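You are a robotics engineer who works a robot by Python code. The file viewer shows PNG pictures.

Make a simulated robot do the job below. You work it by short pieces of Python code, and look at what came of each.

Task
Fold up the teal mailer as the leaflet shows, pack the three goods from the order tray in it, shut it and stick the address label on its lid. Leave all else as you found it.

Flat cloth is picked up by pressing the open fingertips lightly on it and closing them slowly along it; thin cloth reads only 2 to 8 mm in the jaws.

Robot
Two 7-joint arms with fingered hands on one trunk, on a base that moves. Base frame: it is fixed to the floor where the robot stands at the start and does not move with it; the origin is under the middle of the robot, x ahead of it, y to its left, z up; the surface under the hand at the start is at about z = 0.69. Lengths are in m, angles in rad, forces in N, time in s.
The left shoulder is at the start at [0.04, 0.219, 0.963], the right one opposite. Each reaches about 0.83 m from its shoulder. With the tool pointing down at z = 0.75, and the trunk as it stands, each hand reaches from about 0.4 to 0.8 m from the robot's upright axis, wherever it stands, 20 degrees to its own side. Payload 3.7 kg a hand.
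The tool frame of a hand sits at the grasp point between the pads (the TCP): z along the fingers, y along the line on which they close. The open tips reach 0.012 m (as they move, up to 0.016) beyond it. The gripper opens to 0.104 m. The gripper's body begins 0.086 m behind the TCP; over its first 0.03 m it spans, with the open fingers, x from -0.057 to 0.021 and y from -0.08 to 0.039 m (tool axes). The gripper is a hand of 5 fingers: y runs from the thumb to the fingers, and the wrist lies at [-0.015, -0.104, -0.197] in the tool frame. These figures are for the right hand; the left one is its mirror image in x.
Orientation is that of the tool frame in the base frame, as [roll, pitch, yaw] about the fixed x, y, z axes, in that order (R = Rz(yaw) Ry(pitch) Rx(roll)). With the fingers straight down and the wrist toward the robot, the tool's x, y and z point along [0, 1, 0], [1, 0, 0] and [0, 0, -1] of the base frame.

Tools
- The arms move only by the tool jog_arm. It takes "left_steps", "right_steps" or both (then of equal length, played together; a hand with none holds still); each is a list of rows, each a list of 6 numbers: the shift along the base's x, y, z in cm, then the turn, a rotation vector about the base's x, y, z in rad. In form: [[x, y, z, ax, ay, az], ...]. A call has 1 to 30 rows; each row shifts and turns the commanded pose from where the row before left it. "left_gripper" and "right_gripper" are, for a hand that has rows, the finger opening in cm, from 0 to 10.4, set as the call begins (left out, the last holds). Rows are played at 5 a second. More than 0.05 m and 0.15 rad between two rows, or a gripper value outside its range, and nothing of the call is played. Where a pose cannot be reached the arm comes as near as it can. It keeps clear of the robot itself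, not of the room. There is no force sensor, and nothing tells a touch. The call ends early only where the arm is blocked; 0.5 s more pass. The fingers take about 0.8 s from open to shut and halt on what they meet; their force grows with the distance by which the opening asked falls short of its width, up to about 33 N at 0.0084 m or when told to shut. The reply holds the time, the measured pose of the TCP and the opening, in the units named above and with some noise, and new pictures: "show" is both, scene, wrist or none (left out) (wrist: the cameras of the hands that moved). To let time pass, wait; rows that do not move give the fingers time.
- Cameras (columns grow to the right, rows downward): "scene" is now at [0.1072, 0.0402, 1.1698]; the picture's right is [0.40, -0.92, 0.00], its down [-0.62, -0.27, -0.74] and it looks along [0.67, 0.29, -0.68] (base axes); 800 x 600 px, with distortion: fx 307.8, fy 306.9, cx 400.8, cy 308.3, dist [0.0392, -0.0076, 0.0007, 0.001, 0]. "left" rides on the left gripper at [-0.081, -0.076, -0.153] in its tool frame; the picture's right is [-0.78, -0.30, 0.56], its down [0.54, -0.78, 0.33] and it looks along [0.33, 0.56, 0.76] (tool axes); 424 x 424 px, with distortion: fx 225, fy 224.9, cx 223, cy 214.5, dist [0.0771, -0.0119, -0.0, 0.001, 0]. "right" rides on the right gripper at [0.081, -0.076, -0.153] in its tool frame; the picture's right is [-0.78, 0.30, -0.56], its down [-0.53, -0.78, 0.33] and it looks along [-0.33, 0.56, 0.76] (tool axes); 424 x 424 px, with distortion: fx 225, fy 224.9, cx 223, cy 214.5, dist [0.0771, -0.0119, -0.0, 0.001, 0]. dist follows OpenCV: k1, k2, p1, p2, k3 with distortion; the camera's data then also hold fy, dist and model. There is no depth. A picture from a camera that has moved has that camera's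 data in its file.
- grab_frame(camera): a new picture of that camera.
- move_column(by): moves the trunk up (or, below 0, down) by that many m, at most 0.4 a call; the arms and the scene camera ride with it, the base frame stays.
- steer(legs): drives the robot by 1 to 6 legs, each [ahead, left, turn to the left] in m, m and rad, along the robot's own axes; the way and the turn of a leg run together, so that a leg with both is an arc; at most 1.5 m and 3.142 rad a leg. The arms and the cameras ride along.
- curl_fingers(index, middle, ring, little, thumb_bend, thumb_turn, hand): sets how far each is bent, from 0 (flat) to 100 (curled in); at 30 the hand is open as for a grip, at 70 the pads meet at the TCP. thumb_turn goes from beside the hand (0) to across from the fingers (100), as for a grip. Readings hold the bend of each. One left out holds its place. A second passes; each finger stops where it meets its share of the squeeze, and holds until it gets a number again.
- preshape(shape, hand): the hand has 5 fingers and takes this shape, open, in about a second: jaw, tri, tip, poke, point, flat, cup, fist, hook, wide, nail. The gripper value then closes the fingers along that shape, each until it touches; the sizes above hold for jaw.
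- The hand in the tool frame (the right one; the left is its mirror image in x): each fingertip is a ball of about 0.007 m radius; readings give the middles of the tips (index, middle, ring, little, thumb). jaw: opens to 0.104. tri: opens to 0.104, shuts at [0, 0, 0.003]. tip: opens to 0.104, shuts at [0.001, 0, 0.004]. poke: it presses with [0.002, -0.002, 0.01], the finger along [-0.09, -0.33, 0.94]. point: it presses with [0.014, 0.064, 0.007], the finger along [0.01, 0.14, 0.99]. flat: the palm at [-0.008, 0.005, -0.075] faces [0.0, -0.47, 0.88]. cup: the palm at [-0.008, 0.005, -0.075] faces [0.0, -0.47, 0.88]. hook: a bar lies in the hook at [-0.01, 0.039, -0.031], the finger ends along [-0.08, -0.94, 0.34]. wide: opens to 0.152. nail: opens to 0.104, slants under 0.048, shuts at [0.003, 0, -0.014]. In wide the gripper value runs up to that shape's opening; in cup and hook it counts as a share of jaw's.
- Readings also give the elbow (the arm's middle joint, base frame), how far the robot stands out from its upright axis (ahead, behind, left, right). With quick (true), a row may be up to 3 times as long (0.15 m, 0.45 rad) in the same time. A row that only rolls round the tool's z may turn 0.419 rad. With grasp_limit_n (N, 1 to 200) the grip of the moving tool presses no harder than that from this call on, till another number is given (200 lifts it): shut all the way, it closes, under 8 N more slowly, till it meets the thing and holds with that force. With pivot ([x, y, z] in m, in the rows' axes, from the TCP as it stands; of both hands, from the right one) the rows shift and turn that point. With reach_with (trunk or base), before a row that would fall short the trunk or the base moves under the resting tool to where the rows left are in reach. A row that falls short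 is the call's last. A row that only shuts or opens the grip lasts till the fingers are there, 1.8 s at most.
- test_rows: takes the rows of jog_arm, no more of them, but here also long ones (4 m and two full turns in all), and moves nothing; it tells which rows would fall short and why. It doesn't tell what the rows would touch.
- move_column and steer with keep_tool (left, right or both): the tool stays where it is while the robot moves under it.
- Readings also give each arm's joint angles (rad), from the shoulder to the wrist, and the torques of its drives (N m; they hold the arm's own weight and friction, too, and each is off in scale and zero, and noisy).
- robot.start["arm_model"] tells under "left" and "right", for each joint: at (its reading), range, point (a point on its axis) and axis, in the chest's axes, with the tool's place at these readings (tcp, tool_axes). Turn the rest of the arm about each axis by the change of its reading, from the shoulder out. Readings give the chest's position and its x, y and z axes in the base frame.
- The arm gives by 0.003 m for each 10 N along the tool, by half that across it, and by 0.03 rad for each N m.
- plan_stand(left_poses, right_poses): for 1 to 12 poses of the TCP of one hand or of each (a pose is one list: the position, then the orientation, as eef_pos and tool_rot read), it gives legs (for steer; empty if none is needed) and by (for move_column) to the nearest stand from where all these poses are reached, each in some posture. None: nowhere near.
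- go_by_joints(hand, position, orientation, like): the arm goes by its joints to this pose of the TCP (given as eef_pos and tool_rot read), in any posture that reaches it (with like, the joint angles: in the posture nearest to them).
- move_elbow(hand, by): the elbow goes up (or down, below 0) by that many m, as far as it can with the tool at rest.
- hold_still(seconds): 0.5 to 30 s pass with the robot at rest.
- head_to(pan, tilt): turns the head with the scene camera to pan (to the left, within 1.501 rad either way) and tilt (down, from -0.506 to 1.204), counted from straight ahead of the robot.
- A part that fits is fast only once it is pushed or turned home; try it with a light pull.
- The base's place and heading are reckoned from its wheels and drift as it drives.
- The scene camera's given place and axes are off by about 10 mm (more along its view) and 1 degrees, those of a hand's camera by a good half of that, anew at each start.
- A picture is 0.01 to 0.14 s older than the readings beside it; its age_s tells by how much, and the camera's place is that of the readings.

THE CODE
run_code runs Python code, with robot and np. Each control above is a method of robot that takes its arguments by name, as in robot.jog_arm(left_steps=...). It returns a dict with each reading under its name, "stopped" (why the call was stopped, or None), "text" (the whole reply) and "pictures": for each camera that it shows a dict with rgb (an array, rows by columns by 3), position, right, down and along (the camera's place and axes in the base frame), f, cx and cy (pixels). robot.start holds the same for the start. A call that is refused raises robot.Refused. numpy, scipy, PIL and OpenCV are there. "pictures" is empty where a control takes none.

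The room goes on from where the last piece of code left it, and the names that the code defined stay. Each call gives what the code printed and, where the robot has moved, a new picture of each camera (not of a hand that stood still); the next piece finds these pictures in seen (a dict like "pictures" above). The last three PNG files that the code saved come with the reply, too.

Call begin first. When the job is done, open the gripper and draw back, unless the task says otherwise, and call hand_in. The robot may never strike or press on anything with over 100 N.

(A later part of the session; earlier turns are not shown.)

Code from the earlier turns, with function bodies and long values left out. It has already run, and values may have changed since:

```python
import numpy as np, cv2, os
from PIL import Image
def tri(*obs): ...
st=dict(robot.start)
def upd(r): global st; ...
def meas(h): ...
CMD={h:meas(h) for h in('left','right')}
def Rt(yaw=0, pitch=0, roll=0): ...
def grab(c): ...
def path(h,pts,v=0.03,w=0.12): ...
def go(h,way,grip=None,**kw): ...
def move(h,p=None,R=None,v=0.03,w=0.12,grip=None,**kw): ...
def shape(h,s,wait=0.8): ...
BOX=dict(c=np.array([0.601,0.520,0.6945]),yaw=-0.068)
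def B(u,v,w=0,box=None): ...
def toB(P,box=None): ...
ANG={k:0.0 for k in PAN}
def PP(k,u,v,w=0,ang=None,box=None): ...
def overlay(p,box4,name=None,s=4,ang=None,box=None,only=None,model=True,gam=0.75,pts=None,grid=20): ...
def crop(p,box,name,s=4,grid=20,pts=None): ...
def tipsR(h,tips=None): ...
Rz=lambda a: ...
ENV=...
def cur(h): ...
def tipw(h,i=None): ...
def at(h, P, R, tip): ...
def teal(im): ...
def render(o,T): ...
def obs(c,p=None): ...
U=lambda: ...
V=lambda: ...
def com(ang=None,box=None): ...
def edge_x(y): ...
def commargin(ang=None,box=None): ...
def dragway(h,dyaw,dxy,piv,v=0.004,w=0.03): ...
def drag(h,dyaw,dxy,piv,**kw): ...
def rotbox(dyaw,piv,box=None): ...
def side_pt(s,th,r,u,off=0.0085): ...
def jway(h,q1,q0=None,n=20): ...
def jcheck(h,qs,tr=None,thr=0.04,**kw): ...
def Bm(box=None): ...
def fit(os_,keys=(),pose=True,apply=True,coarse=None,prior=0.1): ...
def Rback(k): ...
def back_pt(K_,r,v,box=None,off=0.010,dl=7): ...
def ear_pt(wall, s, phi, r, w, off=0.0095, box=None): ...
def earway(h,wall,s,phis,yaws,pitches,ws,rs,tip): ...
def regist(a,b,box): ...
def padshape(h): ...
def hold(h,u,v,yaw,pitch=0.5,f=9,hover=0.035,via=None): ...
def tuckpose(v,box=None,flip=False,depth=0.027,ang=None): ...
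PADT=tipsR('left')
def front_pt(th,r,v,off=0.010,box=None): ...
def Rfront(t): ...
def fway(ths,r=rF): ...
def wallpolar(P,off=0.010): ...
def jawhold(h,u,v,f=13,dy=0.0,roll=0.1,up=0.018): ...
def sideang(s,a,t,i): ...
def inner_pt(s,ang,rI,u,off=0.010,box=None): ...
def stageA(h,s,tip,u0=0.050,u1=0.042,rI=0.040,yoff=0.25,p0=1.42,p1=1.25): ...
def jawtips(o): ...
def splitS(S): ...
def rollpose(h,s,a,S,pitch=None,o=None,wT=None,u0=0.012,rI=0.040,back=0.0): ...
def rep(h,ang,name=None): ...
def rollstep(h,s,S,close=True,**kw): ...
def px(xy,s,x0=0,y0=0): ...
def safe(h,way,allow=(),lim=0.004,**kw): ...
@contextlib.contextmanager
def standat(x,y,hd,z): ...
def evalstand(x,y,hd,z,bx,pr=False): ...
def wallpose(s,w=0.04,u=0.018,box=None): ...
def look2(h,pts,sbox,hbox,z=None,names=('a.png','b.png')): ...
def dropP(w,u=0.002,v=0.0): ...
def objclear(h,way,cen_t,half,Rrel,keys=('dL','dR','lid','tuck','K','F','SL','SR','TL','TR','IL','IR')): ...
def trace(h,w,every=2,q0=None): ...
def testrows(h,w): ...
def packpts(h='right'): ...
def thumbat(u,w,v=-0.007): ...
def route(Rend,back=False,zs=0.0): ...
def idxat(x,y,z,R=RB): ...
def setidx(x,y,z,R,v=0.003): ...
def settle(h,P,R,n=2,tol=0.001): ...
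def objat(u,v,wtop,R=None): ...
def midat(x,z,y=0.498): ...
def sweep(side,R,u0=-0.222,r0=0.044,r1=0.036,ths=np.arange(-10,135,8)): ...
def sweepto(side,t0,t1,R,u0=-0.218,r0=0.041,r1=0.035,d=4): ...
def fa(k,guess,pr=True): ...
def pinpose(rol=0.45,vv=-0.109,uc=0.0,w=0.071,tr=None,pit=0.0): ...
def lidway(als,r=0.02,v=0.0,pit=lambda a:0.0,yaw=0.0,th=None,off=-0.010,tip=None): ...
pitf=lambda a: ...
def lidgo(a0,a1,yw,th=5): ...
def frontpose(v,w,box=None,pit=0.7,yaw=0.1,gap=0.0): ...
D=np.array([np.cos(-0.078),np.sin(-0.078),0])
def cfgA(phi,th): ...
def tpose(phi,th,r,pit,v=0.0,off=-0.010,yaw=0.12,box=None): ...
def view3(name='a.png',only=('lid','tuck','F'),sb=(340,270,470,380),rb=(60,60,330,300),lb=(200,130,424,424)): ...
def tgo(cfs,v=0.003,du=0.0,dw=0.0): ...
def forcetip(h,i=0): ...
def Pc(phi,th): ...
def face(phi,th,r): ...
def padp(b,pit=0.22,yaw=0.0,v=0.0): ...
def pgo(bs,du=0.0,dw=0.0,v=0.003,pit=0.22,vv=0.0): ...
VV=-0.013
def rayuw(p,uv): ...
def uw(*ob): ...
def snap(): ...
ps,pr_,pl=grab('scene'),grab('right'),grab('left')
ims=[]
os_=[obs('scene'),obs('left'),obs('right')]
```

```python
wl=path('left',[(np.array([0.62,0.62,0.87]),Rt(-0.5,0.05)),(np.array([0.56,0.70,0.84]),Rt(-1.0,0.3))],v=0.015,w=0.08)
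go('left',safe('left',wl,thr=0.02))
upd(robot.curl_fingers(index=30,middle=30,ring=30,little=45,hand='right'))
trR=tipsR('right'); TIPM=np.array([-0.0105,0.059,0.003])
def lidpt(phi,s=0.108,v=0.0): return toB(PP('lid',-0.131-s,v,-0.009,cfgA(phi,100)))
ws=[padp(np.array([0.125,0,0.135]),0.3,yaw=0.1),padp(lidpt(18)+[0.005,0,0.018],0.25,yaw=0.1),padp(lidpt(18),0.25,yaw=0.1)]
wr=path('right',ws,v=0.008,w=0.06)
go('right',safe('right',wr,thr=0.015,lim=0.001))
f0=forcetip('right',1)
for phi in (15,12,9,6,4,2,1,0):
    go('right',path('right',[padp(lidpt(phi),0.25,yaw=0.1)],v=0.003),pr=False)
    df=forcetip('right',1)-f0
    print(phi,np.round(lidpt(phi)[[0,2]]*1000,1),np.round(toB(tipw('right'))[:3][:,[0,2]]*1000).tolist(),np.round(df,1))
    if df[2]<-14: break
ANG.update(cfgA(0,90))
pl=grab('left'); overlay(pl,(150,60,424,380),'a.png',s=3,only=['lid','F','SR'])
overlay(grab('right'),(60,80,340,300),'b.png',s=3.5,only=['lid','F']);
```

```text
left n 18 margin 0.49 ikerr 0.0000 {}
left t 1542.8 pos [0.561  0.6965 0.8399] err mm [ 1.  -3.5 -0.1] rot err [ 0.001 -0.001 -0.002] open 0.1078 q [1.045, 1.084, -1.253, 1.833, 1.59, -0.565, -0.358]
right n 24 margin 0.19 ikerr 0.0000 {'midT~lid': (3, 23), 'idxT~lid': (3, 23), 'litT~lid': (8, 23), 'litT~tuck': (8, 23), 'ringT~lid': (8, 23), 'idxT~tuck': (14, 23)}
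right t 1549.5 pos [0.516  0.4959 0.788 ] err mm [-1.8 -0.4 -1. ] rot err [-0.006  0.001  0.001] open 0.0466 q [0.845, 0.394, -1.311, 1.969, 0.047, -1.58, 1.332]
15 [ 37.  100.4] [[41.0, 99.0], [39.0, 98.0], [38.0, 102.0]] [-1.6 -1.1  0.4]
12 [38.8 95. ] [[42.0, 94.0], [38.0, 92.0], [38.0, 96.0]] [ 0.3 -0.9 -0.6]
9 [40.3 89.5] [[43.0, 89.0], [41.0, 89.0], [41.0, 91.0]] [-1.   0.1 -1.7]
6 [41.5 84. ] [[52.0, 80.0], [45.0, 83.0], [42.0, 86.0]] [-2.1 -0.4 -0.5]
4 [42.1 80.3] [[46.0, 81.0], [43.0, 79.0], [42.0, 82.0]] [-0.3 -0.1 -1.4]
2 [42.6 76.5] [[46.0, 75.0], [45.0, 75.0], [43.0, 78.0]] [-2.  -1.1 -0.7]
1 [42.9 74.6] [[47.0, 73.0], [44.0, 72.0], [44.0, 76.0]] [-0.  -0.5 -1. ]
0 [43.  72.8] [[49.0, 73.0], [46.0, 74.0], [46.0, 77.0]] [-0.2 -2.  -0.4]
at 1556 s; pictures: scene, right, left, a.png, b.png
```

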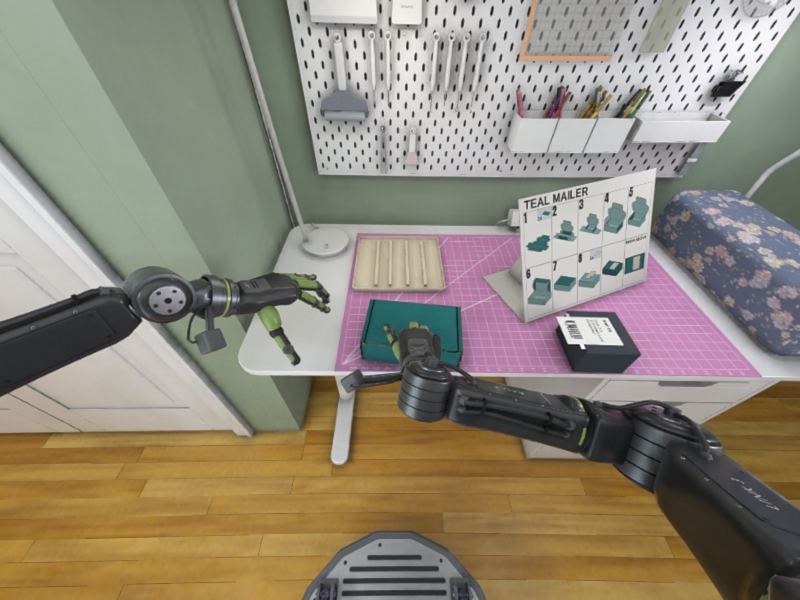

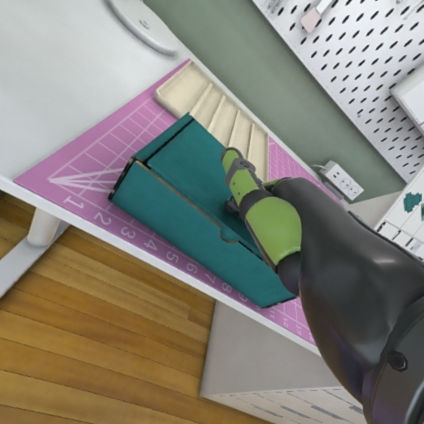

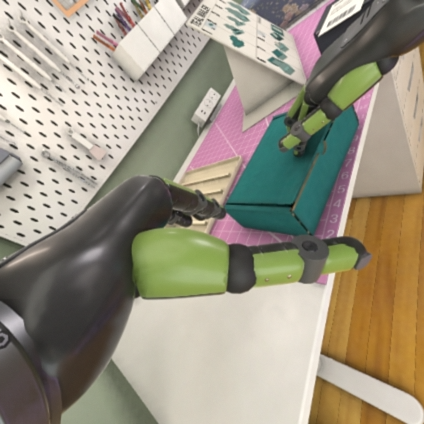

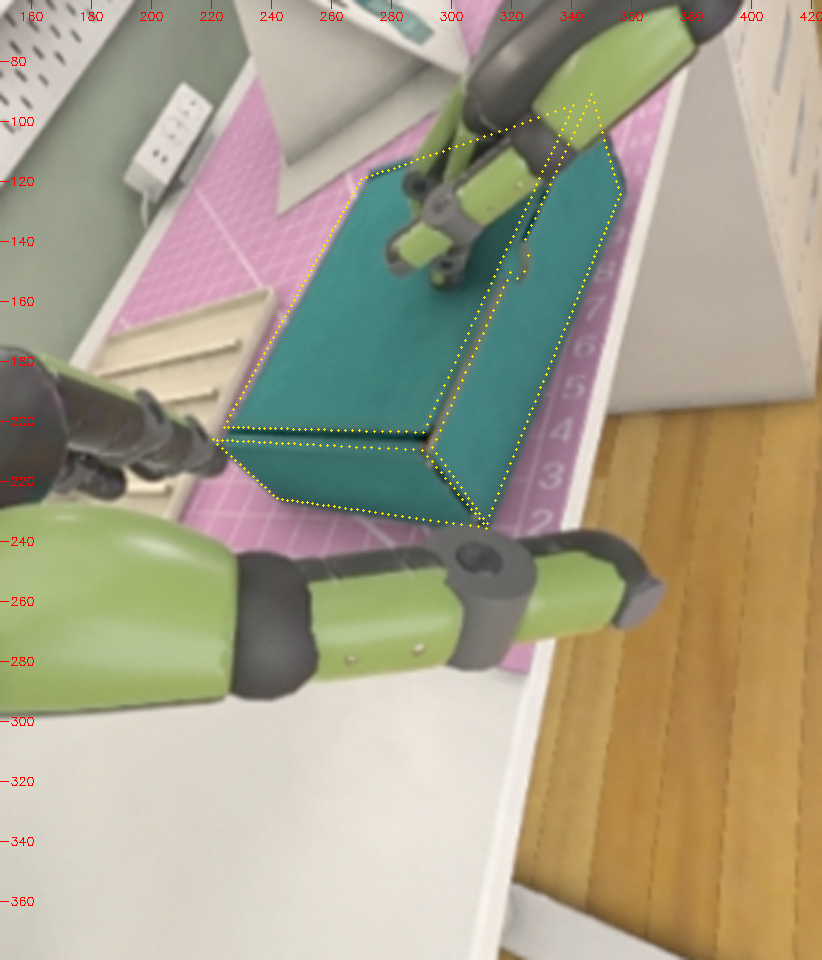

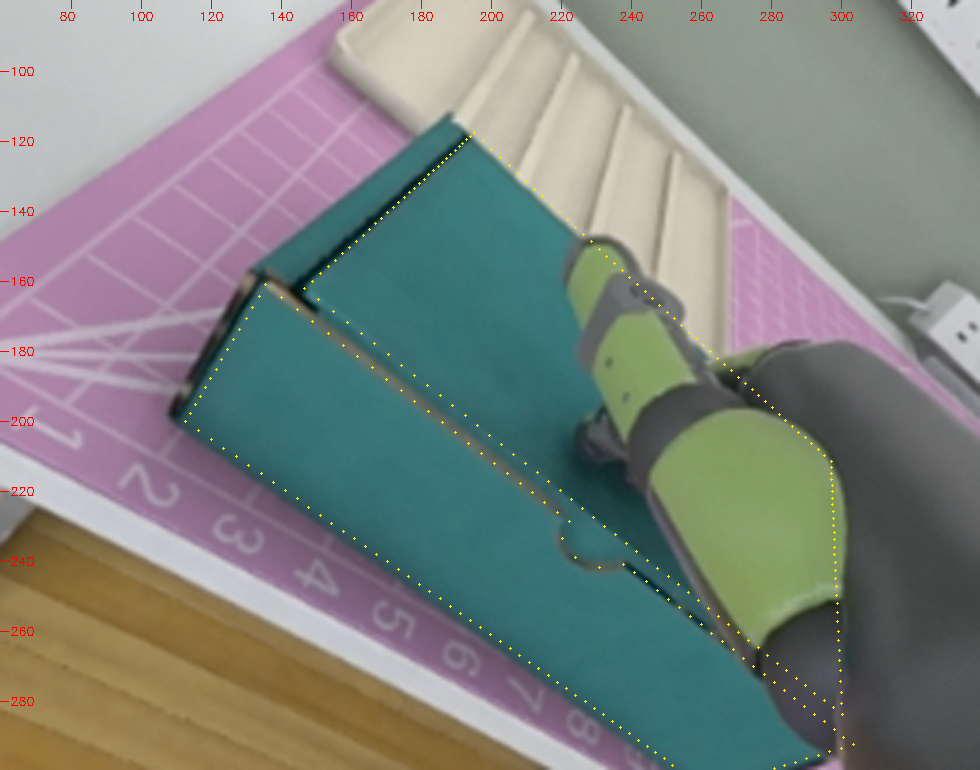

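```python
for k in range(12):
    move('right',CMD['right'][0]+[0,0,-0.0012],pr=False)
    df=forcetip('right',1)-f0
    print(k,np.round(toB(tipw('right'))[:3][:,[0,2]]*1000).tolist(),np.round((meas('right')[0]-CMD['right'][0])*1000,1),np.round(df,1))
    if df[2]<-9: break
pa=grab('left')
upd(robot.hold_still(seconds=1.0))
move('right',CMD['right'][0]+[0,0,0.02],v=0.003,pr=False)
move('right',CMD['right'][0]+[0,0,0.03]+U()*0.03,v=0.01,pr=False)
upd(robot.hold_still(seconds=2.0))
pb=grab('left')
Image.fromarray(np.vstack([crop(pa,(215,170,335,245),'/tmp/x.png',s=8,grid=10),crop(pb,(215,170,335,245),'/tmp/y.png',s=8,grid=10)])).save('a.png')
overlay(grab('right'),(60,100,340,320),'b.png',s=3.5,model=False);
```

```text
0 [[49.0, 70.0], [46.0, 69.0], [44.0, 73.0]] [-2.5 -0.7 -1.3] [ 1.  -0.2 -0. ]
1 [[49.0, 69.0], [45.0, 70.0], [44.0, 73.0]] [-2.8 -1.2 -0.5] [-2.5 -1.4  1.2]
2 [[46.0, 71.0], [43.0, 70.0], [44.0, 73.0]] [-2.1 -0.8  1.3] [ 2.3  0.4 -3.1]
3 [[48.0, 67.0], [44.0, 68.0], [42.0, 72.0]] [-0.8 -2.3  0.8] [-1.9 -0.4 -1.3]
4 [[46.0, 70.0], [45.0, 67.0], [44.0, 71.0]] [-2.3 -1.   1.1] [ 4.7  0.4 -5.8]
5 [[46.0, 65.0], [43.0, 66.0], [42.0, 68.0]] [-0.5 -1.3 -0.7] [-0.2 -0.8 -2.8]
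6 [[48.0, 70.0], [44.0, 68.0], [43.0, 73.0]] [-1.2 -1.9  4.6] [ 2.1  0.6 -9.7]
at 1567 s; pictures: scene, right, a.png, b.png
```

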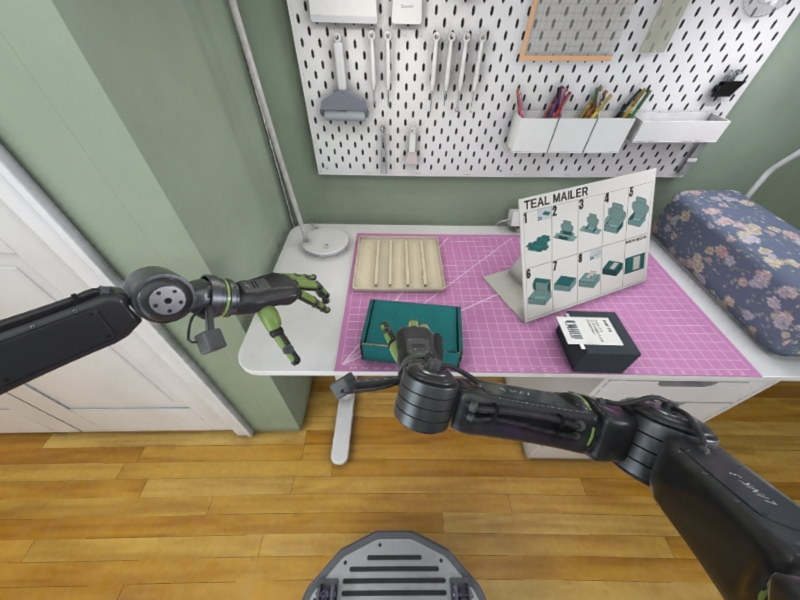

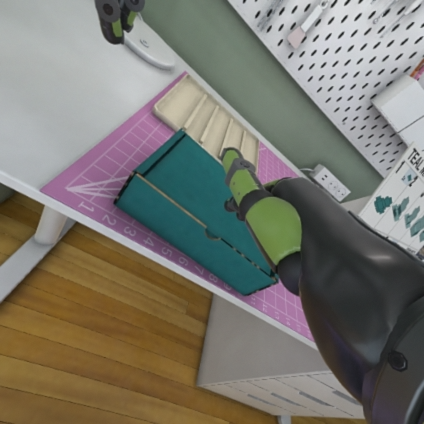

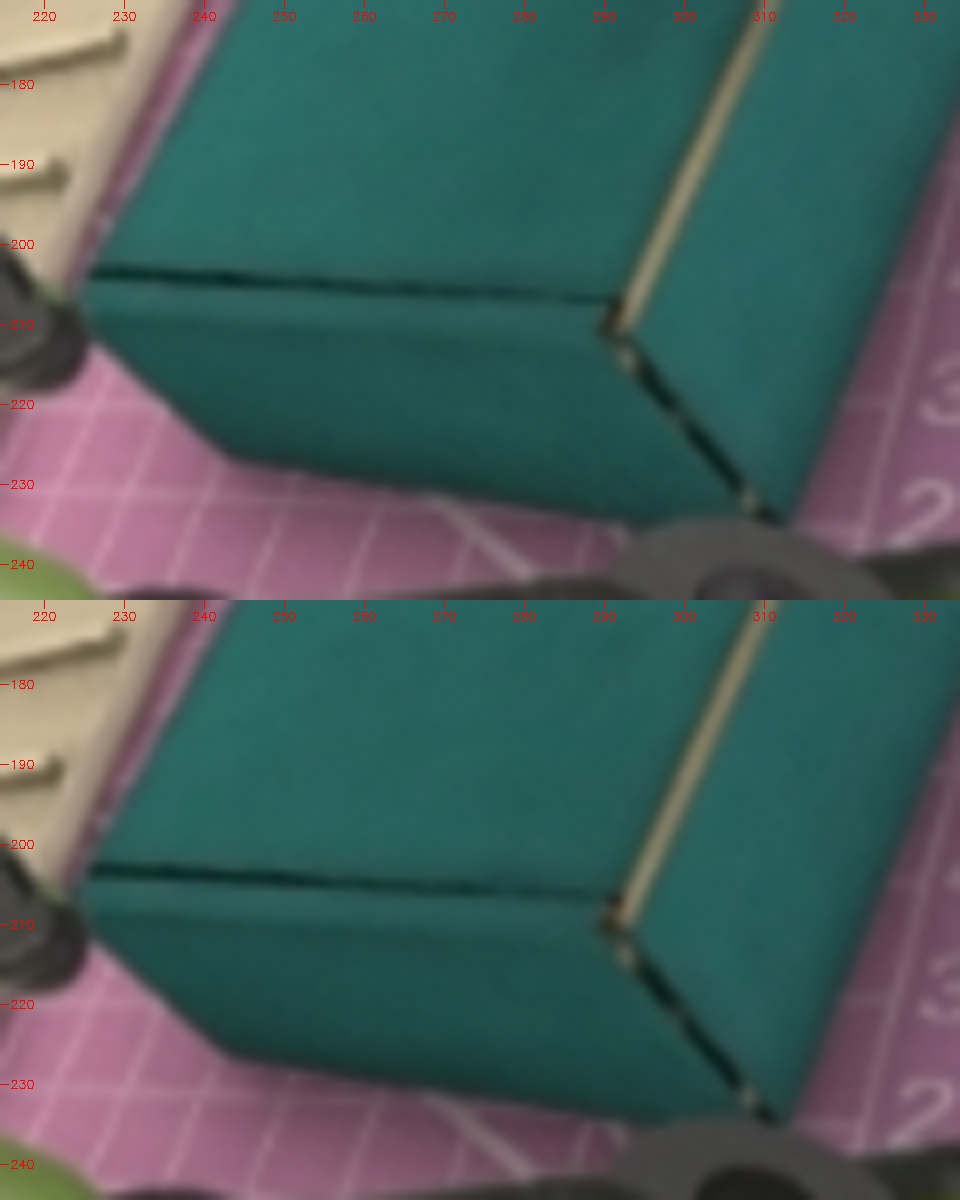

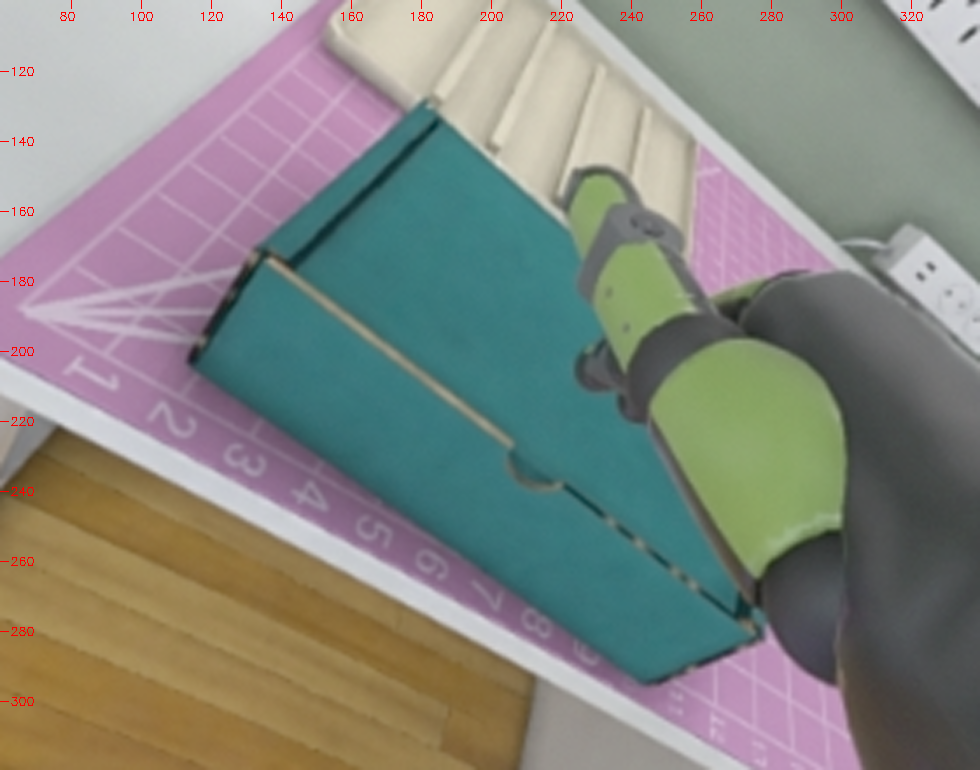

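```python
ANG.update(cfgA(-1,92)); ANG['F']=87
os_=[obs('scene'),obs('left'),obs('right')]
fit(os_,[])
Rp=Rt(-0.078+0.1,0.7)
P0=B(0.0672+0.003+0.007+0.006+0.010,0.04,0.026)
wr=path('right',[at('right',P0+U()*0.035+[0,0,0.075],Rt(0.05,0.5),PADT[1]),at('right',P0+U()*0.02,Rp,PADT[1]),at('right',P0,Rp,PADT[1])],v=0.01,w=0.06)
go('right',safe('right',wr,thr=0.02))
move('right',CMD['right'][0]+D*0.036,v=0.004,pr=False)
move('right',CMD['right'][0]-D*0.05,v=0.008,pr=False)
BOX['c']=BOX['c']+D*0.02; BOX['yaw']+=0.11
os_=[obs('scene'),obs('left'),obs('right')]
fit(os_,[],coarse=True)
overlay(os_[0]['p'],(340,270,660,400),'a.png',s=3.5,only=['lid','F']);
```

```text
fit 4702->4013 c [0.6046 0.4746 0.695 ] yaw 2.955 {}
right n 19 margin 0.22 ikerr 0.0000 {'ringT~F': (15, 18), 'midT~F': (17, 18), 'idxT~F': (20, 18), 'mid~F': (20, 18)}
right t 1571.4 pos [0.4548 0.4616 0.6832] err mm [-2.7 -0.5 -2.4] rot err [-0.003  0.004  0.004] open 0.0467 q [0.548, 0.583, -1.658, 1.859, -0.881, -1.319, 1.819]
fit 4160->3395 c [0.6188 0.474  0.695 ] yaw 3.039 {}
at 1575 s; pictures: scene, right, a.png
```

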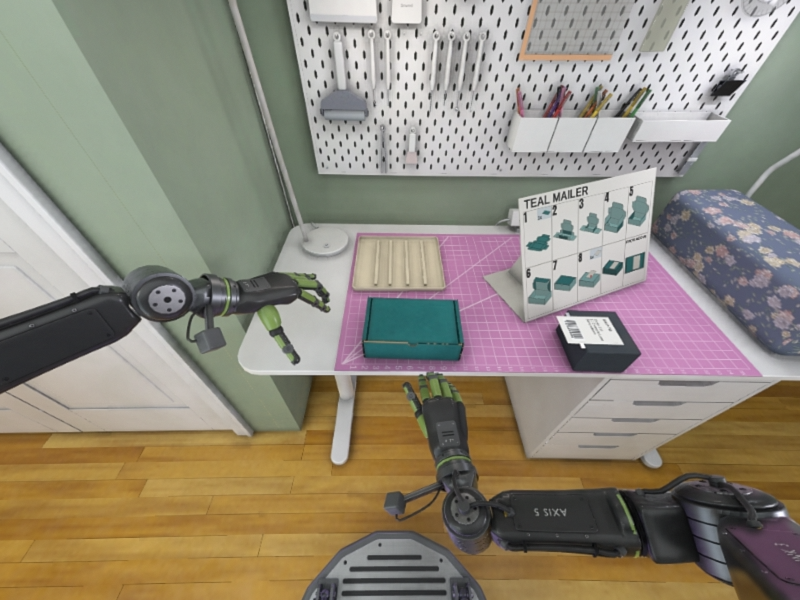

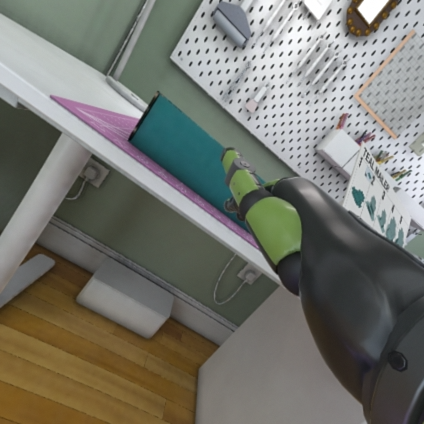

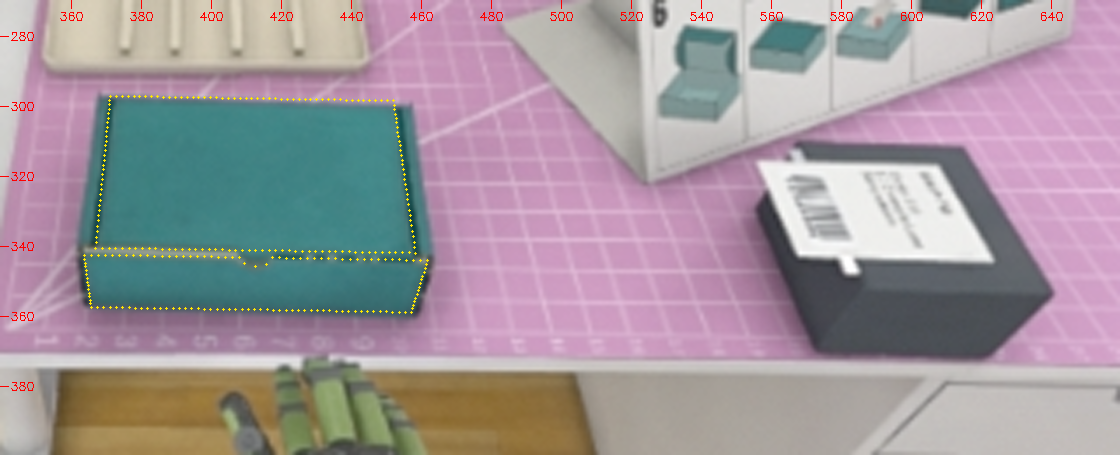

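```python
shape('right','fist')
wr=path('right',[(np.array([0.42,0.25,0.72]),Rt(0.0,0.7)),(np.array([0.44,0.05,0.745]),Rt(-0.1,0.75))],v=0.02,w=0.08)
safe('right',wr,thr=0.04); trace('right',wr,4)
go('right',wr)
V1=grab('right'); print(V1['position'])
crop(V1,(60,60,300,300),'a.png',s=4,grid=20);
```

```text
right n 22 margin 0.18 ikerr 0.0000 {'thbT~printer': (37, 21)}
0 [0.441 0.444 0.689] [ 0.49  0.65 -1.62  1.92 -0.92 -1.3   1.81] m0.59 e0.000
4 [0.433 0.366 0.701] [ 0.36  0.89 -1.44  2.02 -0.99 -1.14  1.87] m0.49 e0.000
8 [0.424 0.289 0.714] [ 0.26  1.11 -1.31  2.05 -1.05 -1.    2.03] m0.46 e0.000
12 [0.424 0.214 0.725] [ 0.18  1.28 -1.19  2.   -1.14 -0.9   2.25] m0.51 e0.000
16 [0.431 0.141 0.734] [ 0.12  1.38 -1.1   1.89 -1.23 -0.84  2.5 ] m0.51 e0.000
20 [0.438 0.068 0.743] [ 0.1   1.44 -1.04  1.73 -1.36 -0.78  2.75] m0.25 e0.000
21 [0.44  0.05  0.745] [ 0.09  1.45 -1.02  1.68 -1.4  -0.77  2.82] m0.18 e0.000
right t 1582.0 pos [0.4381 0.0495 0.7448] err mm [-1.9 -0.5 -0.2] rot err [-0.002  0.006  0.003] open 0.096 q [0.583, 1.461, -1.571, 1.676, -1.365, -0.831, 2.843]
[0.2841 0.1472 0.8088]
at 1582 s; pictures: scene, right, a.png
```

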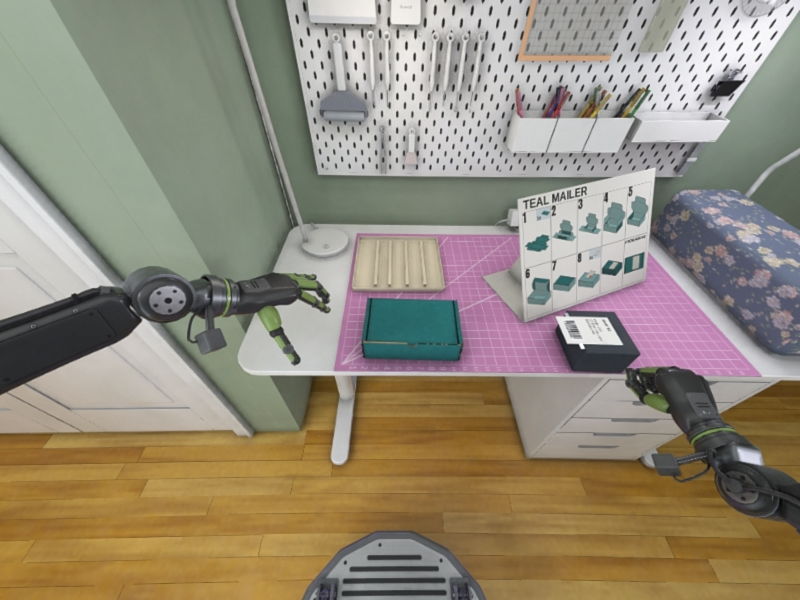

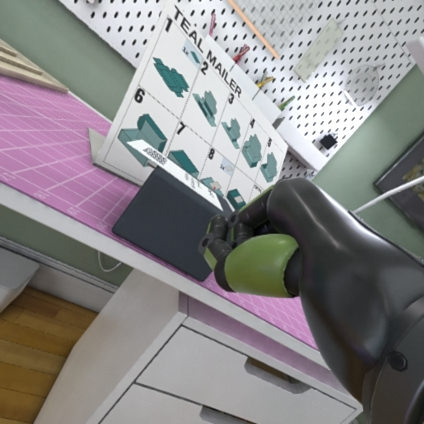

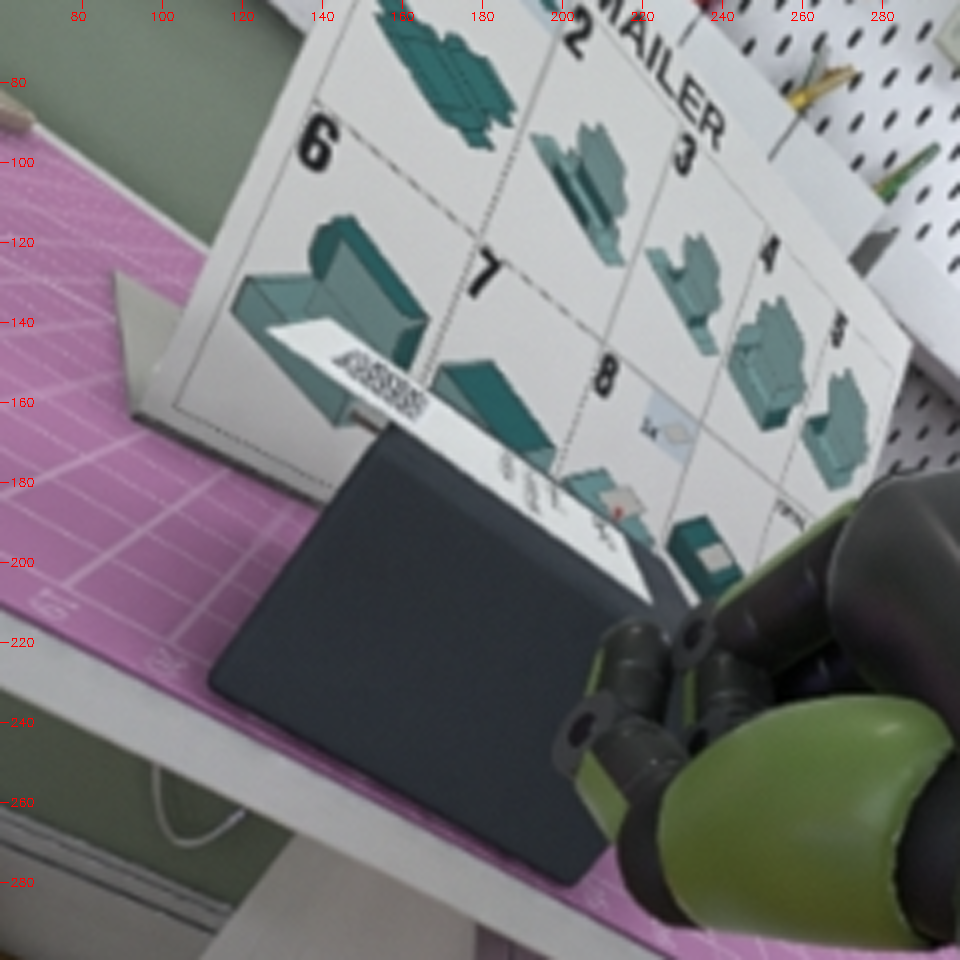

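```python
wr=path('right',[(np.array([0.46,0.07,0.84]),Rt(0.0,0.5)),(np.array([0.59,0.06,0.83]),Rt(-0.15,0.1))],v=0.02,w=0.08)
safe('right',wr,thr=0.04); trace('right',wr,4)
go('right',wr)
V2=grab('right'); print(V2['position'])
crop(V2,(20,100,300,380),'a.png',s=3.5,grid=20)
wr=path('right',[(np.array([0.63,-0.10,0.82]),Rt(0.35,0.45))],v=0.02,w=0.08)
safe('right',wr,thr=0.04); trace('right',wr,4)
```

```text
right n 12 margin 0.22 ikerr 0.0000 {}
0 [0.444 0.054 0.764] [ 0.6   1.52 -1.51  1.75 -1.31 -0.71  2.79] m0.22 e0.000
4 [0.46 0.07 0.84] [ 0.7   1.68 -1.27  1.92 -0.72 -0.22  2.25] m0.59 e0.000
8 [0.534 0.064 0.834] [ 0.59  1.35 -0.78  1.68  0.97 -0.56  0.51] m0.83 e0.000
11 [0.59 0.06 0.83] [ 0.86  1.06 -0.8   1.37  1.03 -0.9   0.3 ] m1.11 e0.000
right t 1585.7 pos [0.5868 0.0611 0.8274] err mm [-3.2  1.1 -2.6] rot err [ 0.005 -0.     0.001] open 0.096 q [0.817, 1.068, -0.756, 1.389, 1.026, -0.902, 0.29]
[0.5093 0.1541 0.9774]
right n 9 margin 0.40 ikerr 0.0881 {}
0 [0.594 0.042 0.829] [ 0.83  1.06 -0.74  1.3   1.13 -0.84  0.12] m1.17 e0.000
4 [ 0.612 -0.029  0.824] [ 0.89  0.94 -0.56  0.77  1.66 -0.84 -0.83] m0.74 e0.000
8 [ 0.63 -0.1   0.82] [ 0.97  0.84 -0.26  0.45  1.75 -1.18 -1.39] m0.42 e0.088
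at 1586 s; pictures: scene, right, a.png
```

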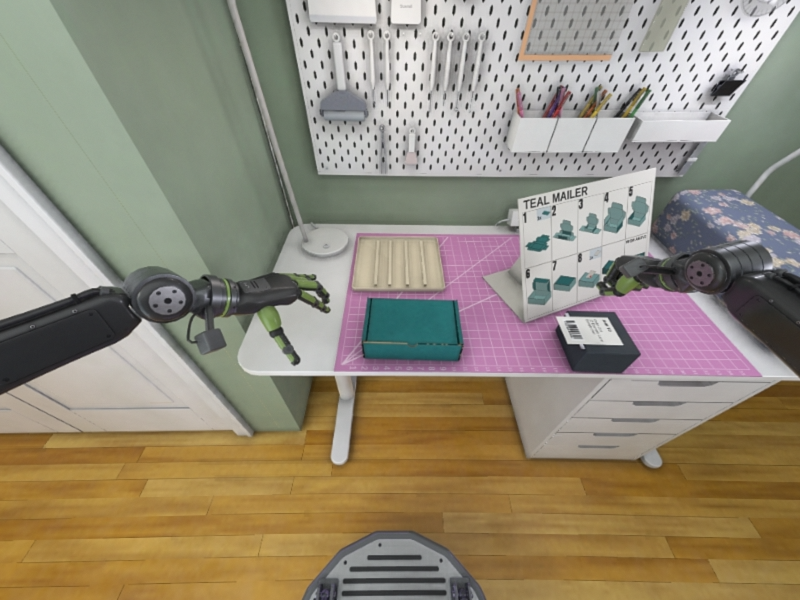

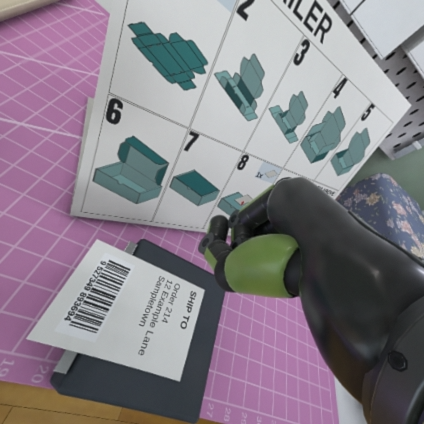

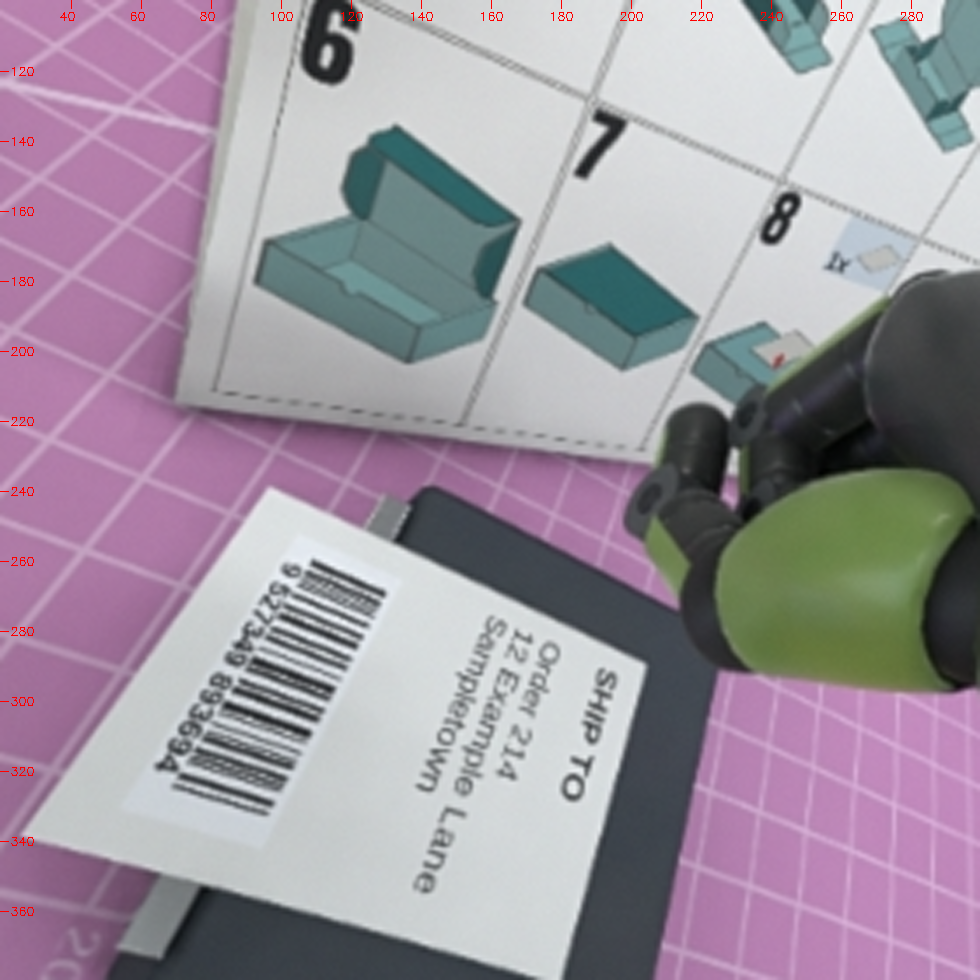

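```python
ps=grab('scene')
crop(ps,(545,300,650,380),'a.png',s=10,grid=10)
crop(V2,(10,220,240,424),'b.png',s=4.5,grid=10)
crop(V1,(110,125,240,230),'c.png',s=8,grid=10);
```

```text
at 1586 s; pictures: a.png, b.png, c.png
```

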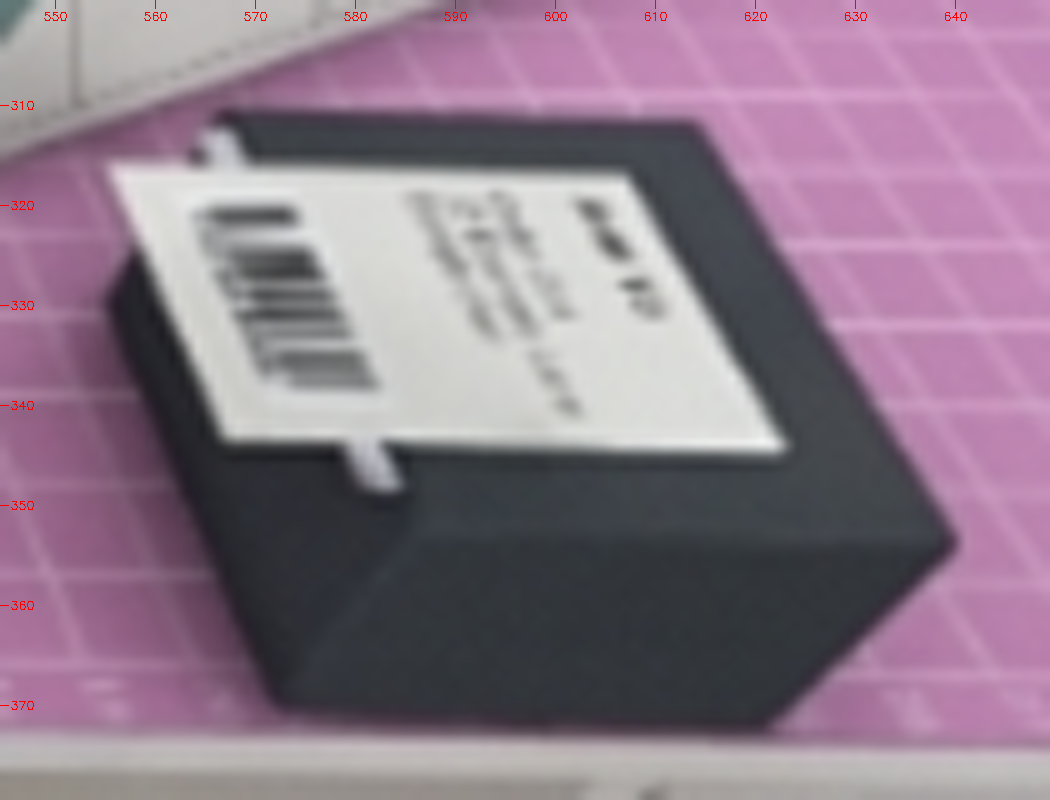

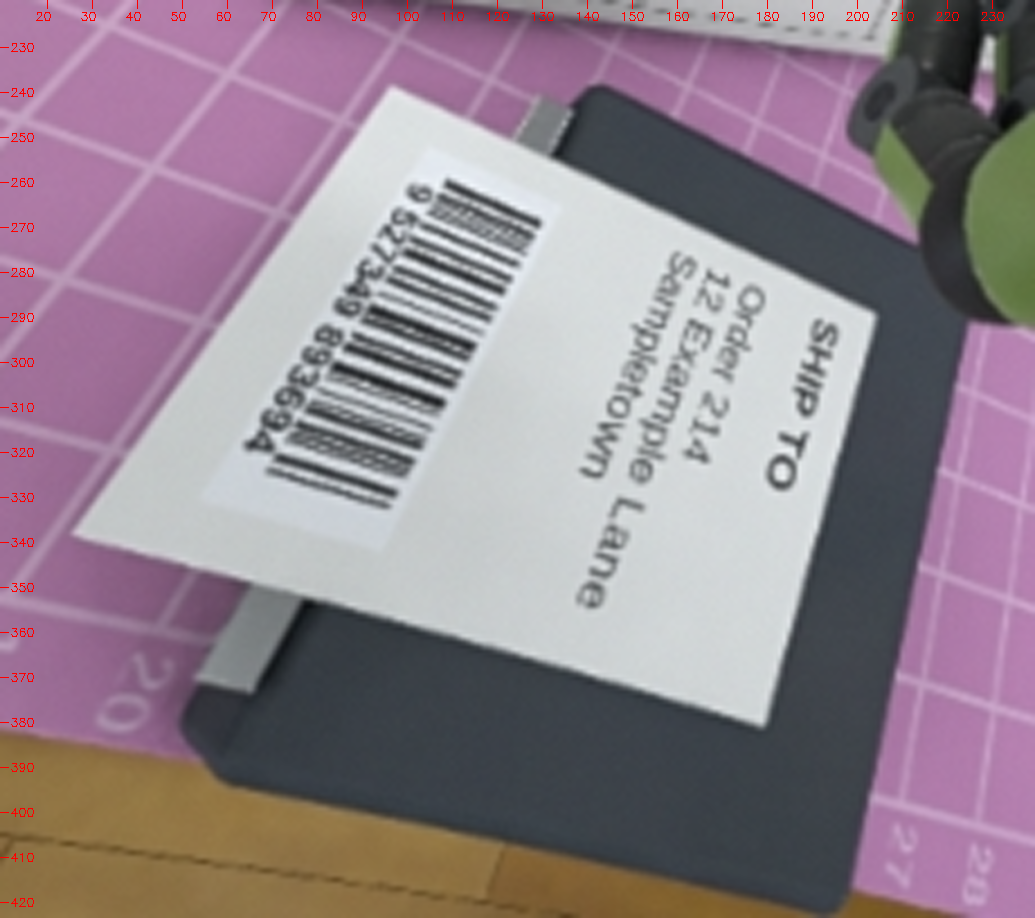

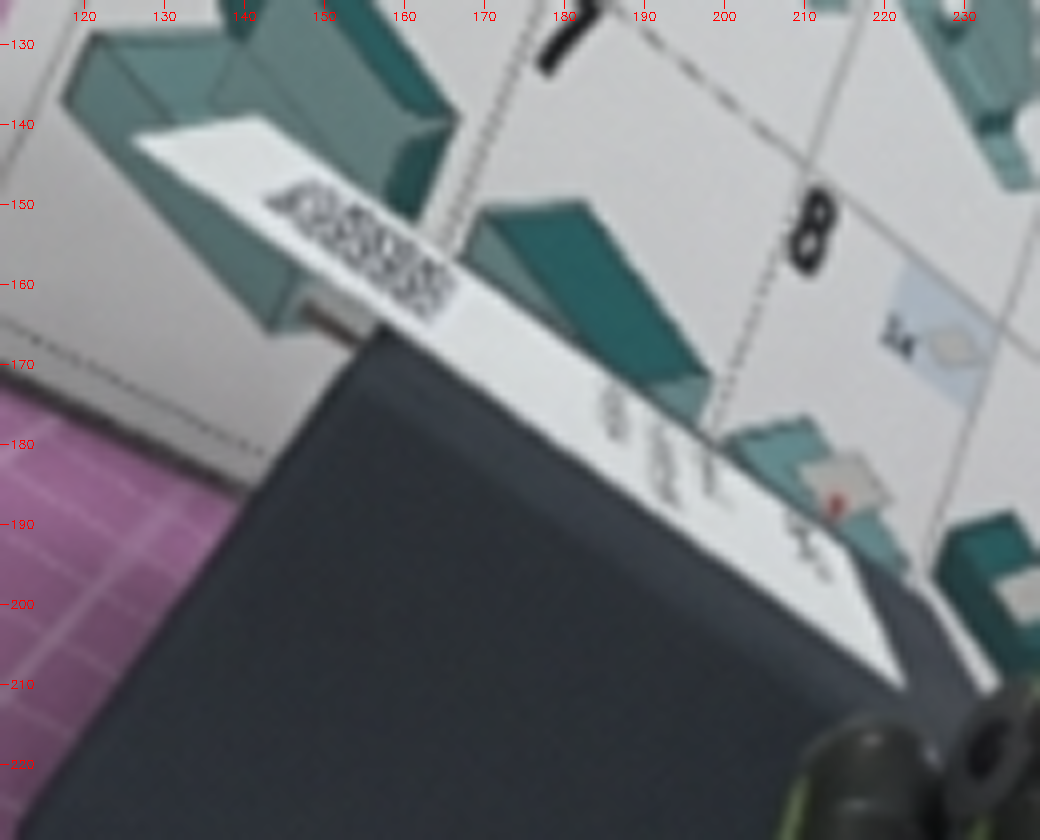

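```python
pts_={'L_farleft':[(ps,(555,315.6)),(V2,(96.5,238.5)),(V1,(141.8,138.8))],
'L_nearleft':[(ps,(566.8,343.7)),(V2,(25.3,338)),(V1,(125.5,141.8))],
'L_nearright':[(ps,(623.5,344.8)),(V2,(179.8,381)),(V1,(223,211))],
'L_farright':[(ps,(607,317)),(V2,(204.5,289.5)),(V1,(215.5,192))],
'bar_nearleft':[(ps,(581,348.8)),(V2,(53,371)),(V1,(147.3,162.3))],
'bar_nearright':[(ps,(585.3,348.7)),(V2,(66,373.5))],
'bar_farleft':[(ps,(563.3,312.5)),(V2,(129,240.5))],
'pr_top_nearleft':[(ps,(587,353)),(V2,(58.5,393))],
'pr_top_nearright':[(ps,(640.5,353.5)),(V2,(197,423))],
'pr_top_farleft':[(ps,(567,310.5)),(V2,(142,237.5))]}
LB={}
for k,o in pts_.items():
    r=tri(*o); LB[k]=np.array(r[0] if isinstance(r,tuple) else r); print(k,r, '| hand only', tri(*o[1:]) if len(o)>2 else '')
c4=np.array([LB[k] for k in('L_farleft','L_nearleft','L_nearright','L_farright')])
print(np.linalg.norm(c4-np.roll(c4,-1,0),axis=1), c4.mean(0))
```

```text
L_farleft (array([0.5922, 0.1488, 0.7674]), [0.0005146369357785353, 0.00041386486796871877, 0.00017658882780366352]) | hand only (array([0.5918, 0.1488, 0.7673]), [5.136836349229459e-05, 5.136836349230521e-05])
L_nearleft (array([0.5162, 0.1577, 0.7663]), [0.0006529844743633719, 0.0005522499214561476, 0.0003510067061704438]) | hand only (array([0.5168, 0.1578, 0.7664]), [0.00018455346773800252, 0.00018455346773797984])
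L_nearright (array([0.5031, 0.0437, 0.767 ]), [0.0010582981156082578, 0.0005035470425331595, 0.0005670390495053937]) | hand only (array([0.5034, 0.044 , 0.7666]), [3.209612339204531e-05, 3.2096123392077005e-05])
L_farright (array([0.5782, 0.0362, 0.7688]), [0.0005252263745181701, 0.0003993230031932342, 0.0001631902993155507]) | hand only (array([0.5783, 0.0364, 0.7686]), [0.00014320562369233748, 0.00014320562369237892])
bar_nearleft (array([0.5015, 0.1343, 0.7651]), [0.0005555162747879896, 0.0003991022842720085, 0.00023152625371172033]) | hand only (array([0.5018, 0.1345, 0.7649]), [4.54980588166954e-05, 4.5498058816773375e-05])
bar_nearright (array([0.5006, 0.1264, 0.7664]), [0.0007908115978417023, 0.0007908115978417555]) | hand only 
bar_farleft (array([0.6013, 0.1241, 0.7657]), [0.0005766401340465974, 0.0005766401340464643]) | hand only 
pr_top_nearleft (array([0.4912, 0.1258, 0.7638]), [0.00018474498224179203, 0.00018474498224166784]) | hand only 
pr_top_nearright (array([0.4796, 0.0217, 0.767 ]), [0.0004627644393703852, 0.00046276443937034653]) | hand only 
pr_top_farleft (array([0.6073, 0.1137, 0.7665]), [0.0006275018051873458, 0.0006275018051875408]) | hand only 
[0.0765 0.1148 0.0755 0.1135] [0.5474 0.0966 0.7674]
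at 1586 s; pictures: none, as the robot has not moved
```

```python
LZ=0.7670
eL=(LB['L_farleft']+LB['L_nearleft']-LB['L_farright']-LB['L_nearright']); eL[2]=0; eL/=np.linalg.norm(eL)   # toward barcode end
eW=np.array([eL[1],-eL[0],0])   # toward far side
LC=c4.mean(0); LC[2]=LZ; lyaw=np.arctan2(eW[1],eW[0]); print(eL,eW,lyaw)
Rl=Rz(lyaw)
ENV['printer']=(LC-eL*0.028+[0,0,-0.038],np.array([0.060,0.053,0.0375]),Rl)
ENV['bar']=(LC+eL*0.0285+[0,0,-0.002],np.array([0.051,0.0045,0.0015]),Rl)
ENV['label']=(LC,np.array([0.038,0.057,0.0005]),Rl)
print([j['range'] for j in robot.start['arm_model']['right']['joints']] if 'joints' in robot.start['arm_model']['right'] else robot.start['arm_model']['right'])
print(st['chest position'])
```

```text
[0.119  0.9929 0.    ] [ 0.9929 -0.119   0.    ] -0.11923559092095869
{'at': [1.69314, 0.23457, -1.27758, 1.70379, -2.0635, 1.77378, -1.79943], 'range': [[-1.15192, 2.96706], [-0.40143, 2.56563], [-2.56563, 2.56563], [0.03491, 2.51327], [-2.86234, 2.86234], [-2.00713, 2.00713], [-3.00197, 3.00197]], 'point': [[0.0394, -0.1527, 0.0003], [0.0394, -0.2212, 0.0001], [0.1313, -0.2434, 0.0114], [0.3493, -0.2764, 0.0441], [0.3742, -0.1893, 0.0752], [0.3853, 0.0005, 0.1345], [0.4184, 0.0006, 0.0905]], 'axis': [[0.0, -1.0, -0.0021], [0.1226, 0.0021, -0.9925], [0.9653, -0.2327, 0.1187], [-0.184, -0.2832, 0.9412], [0.0557, 0.9531, 0.2976], [-0.7775, 0.2284, -0.5859], [0.6023, 0.0025, -0.7983]], 'slides': [False, False, False, False, False, False, False], 'tcp': [0.4898, 0.0161, -0.0627], 'tool_axes': [[-0.0001, 1.0, 0.0031], [1.0, 0.0001, 0.0006], [0.0006, 0.0031, -1.0]]}
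[0.0444, 0.5633, 1.1054]
at 1586 s; pictures: none, as the robot has not moved
```

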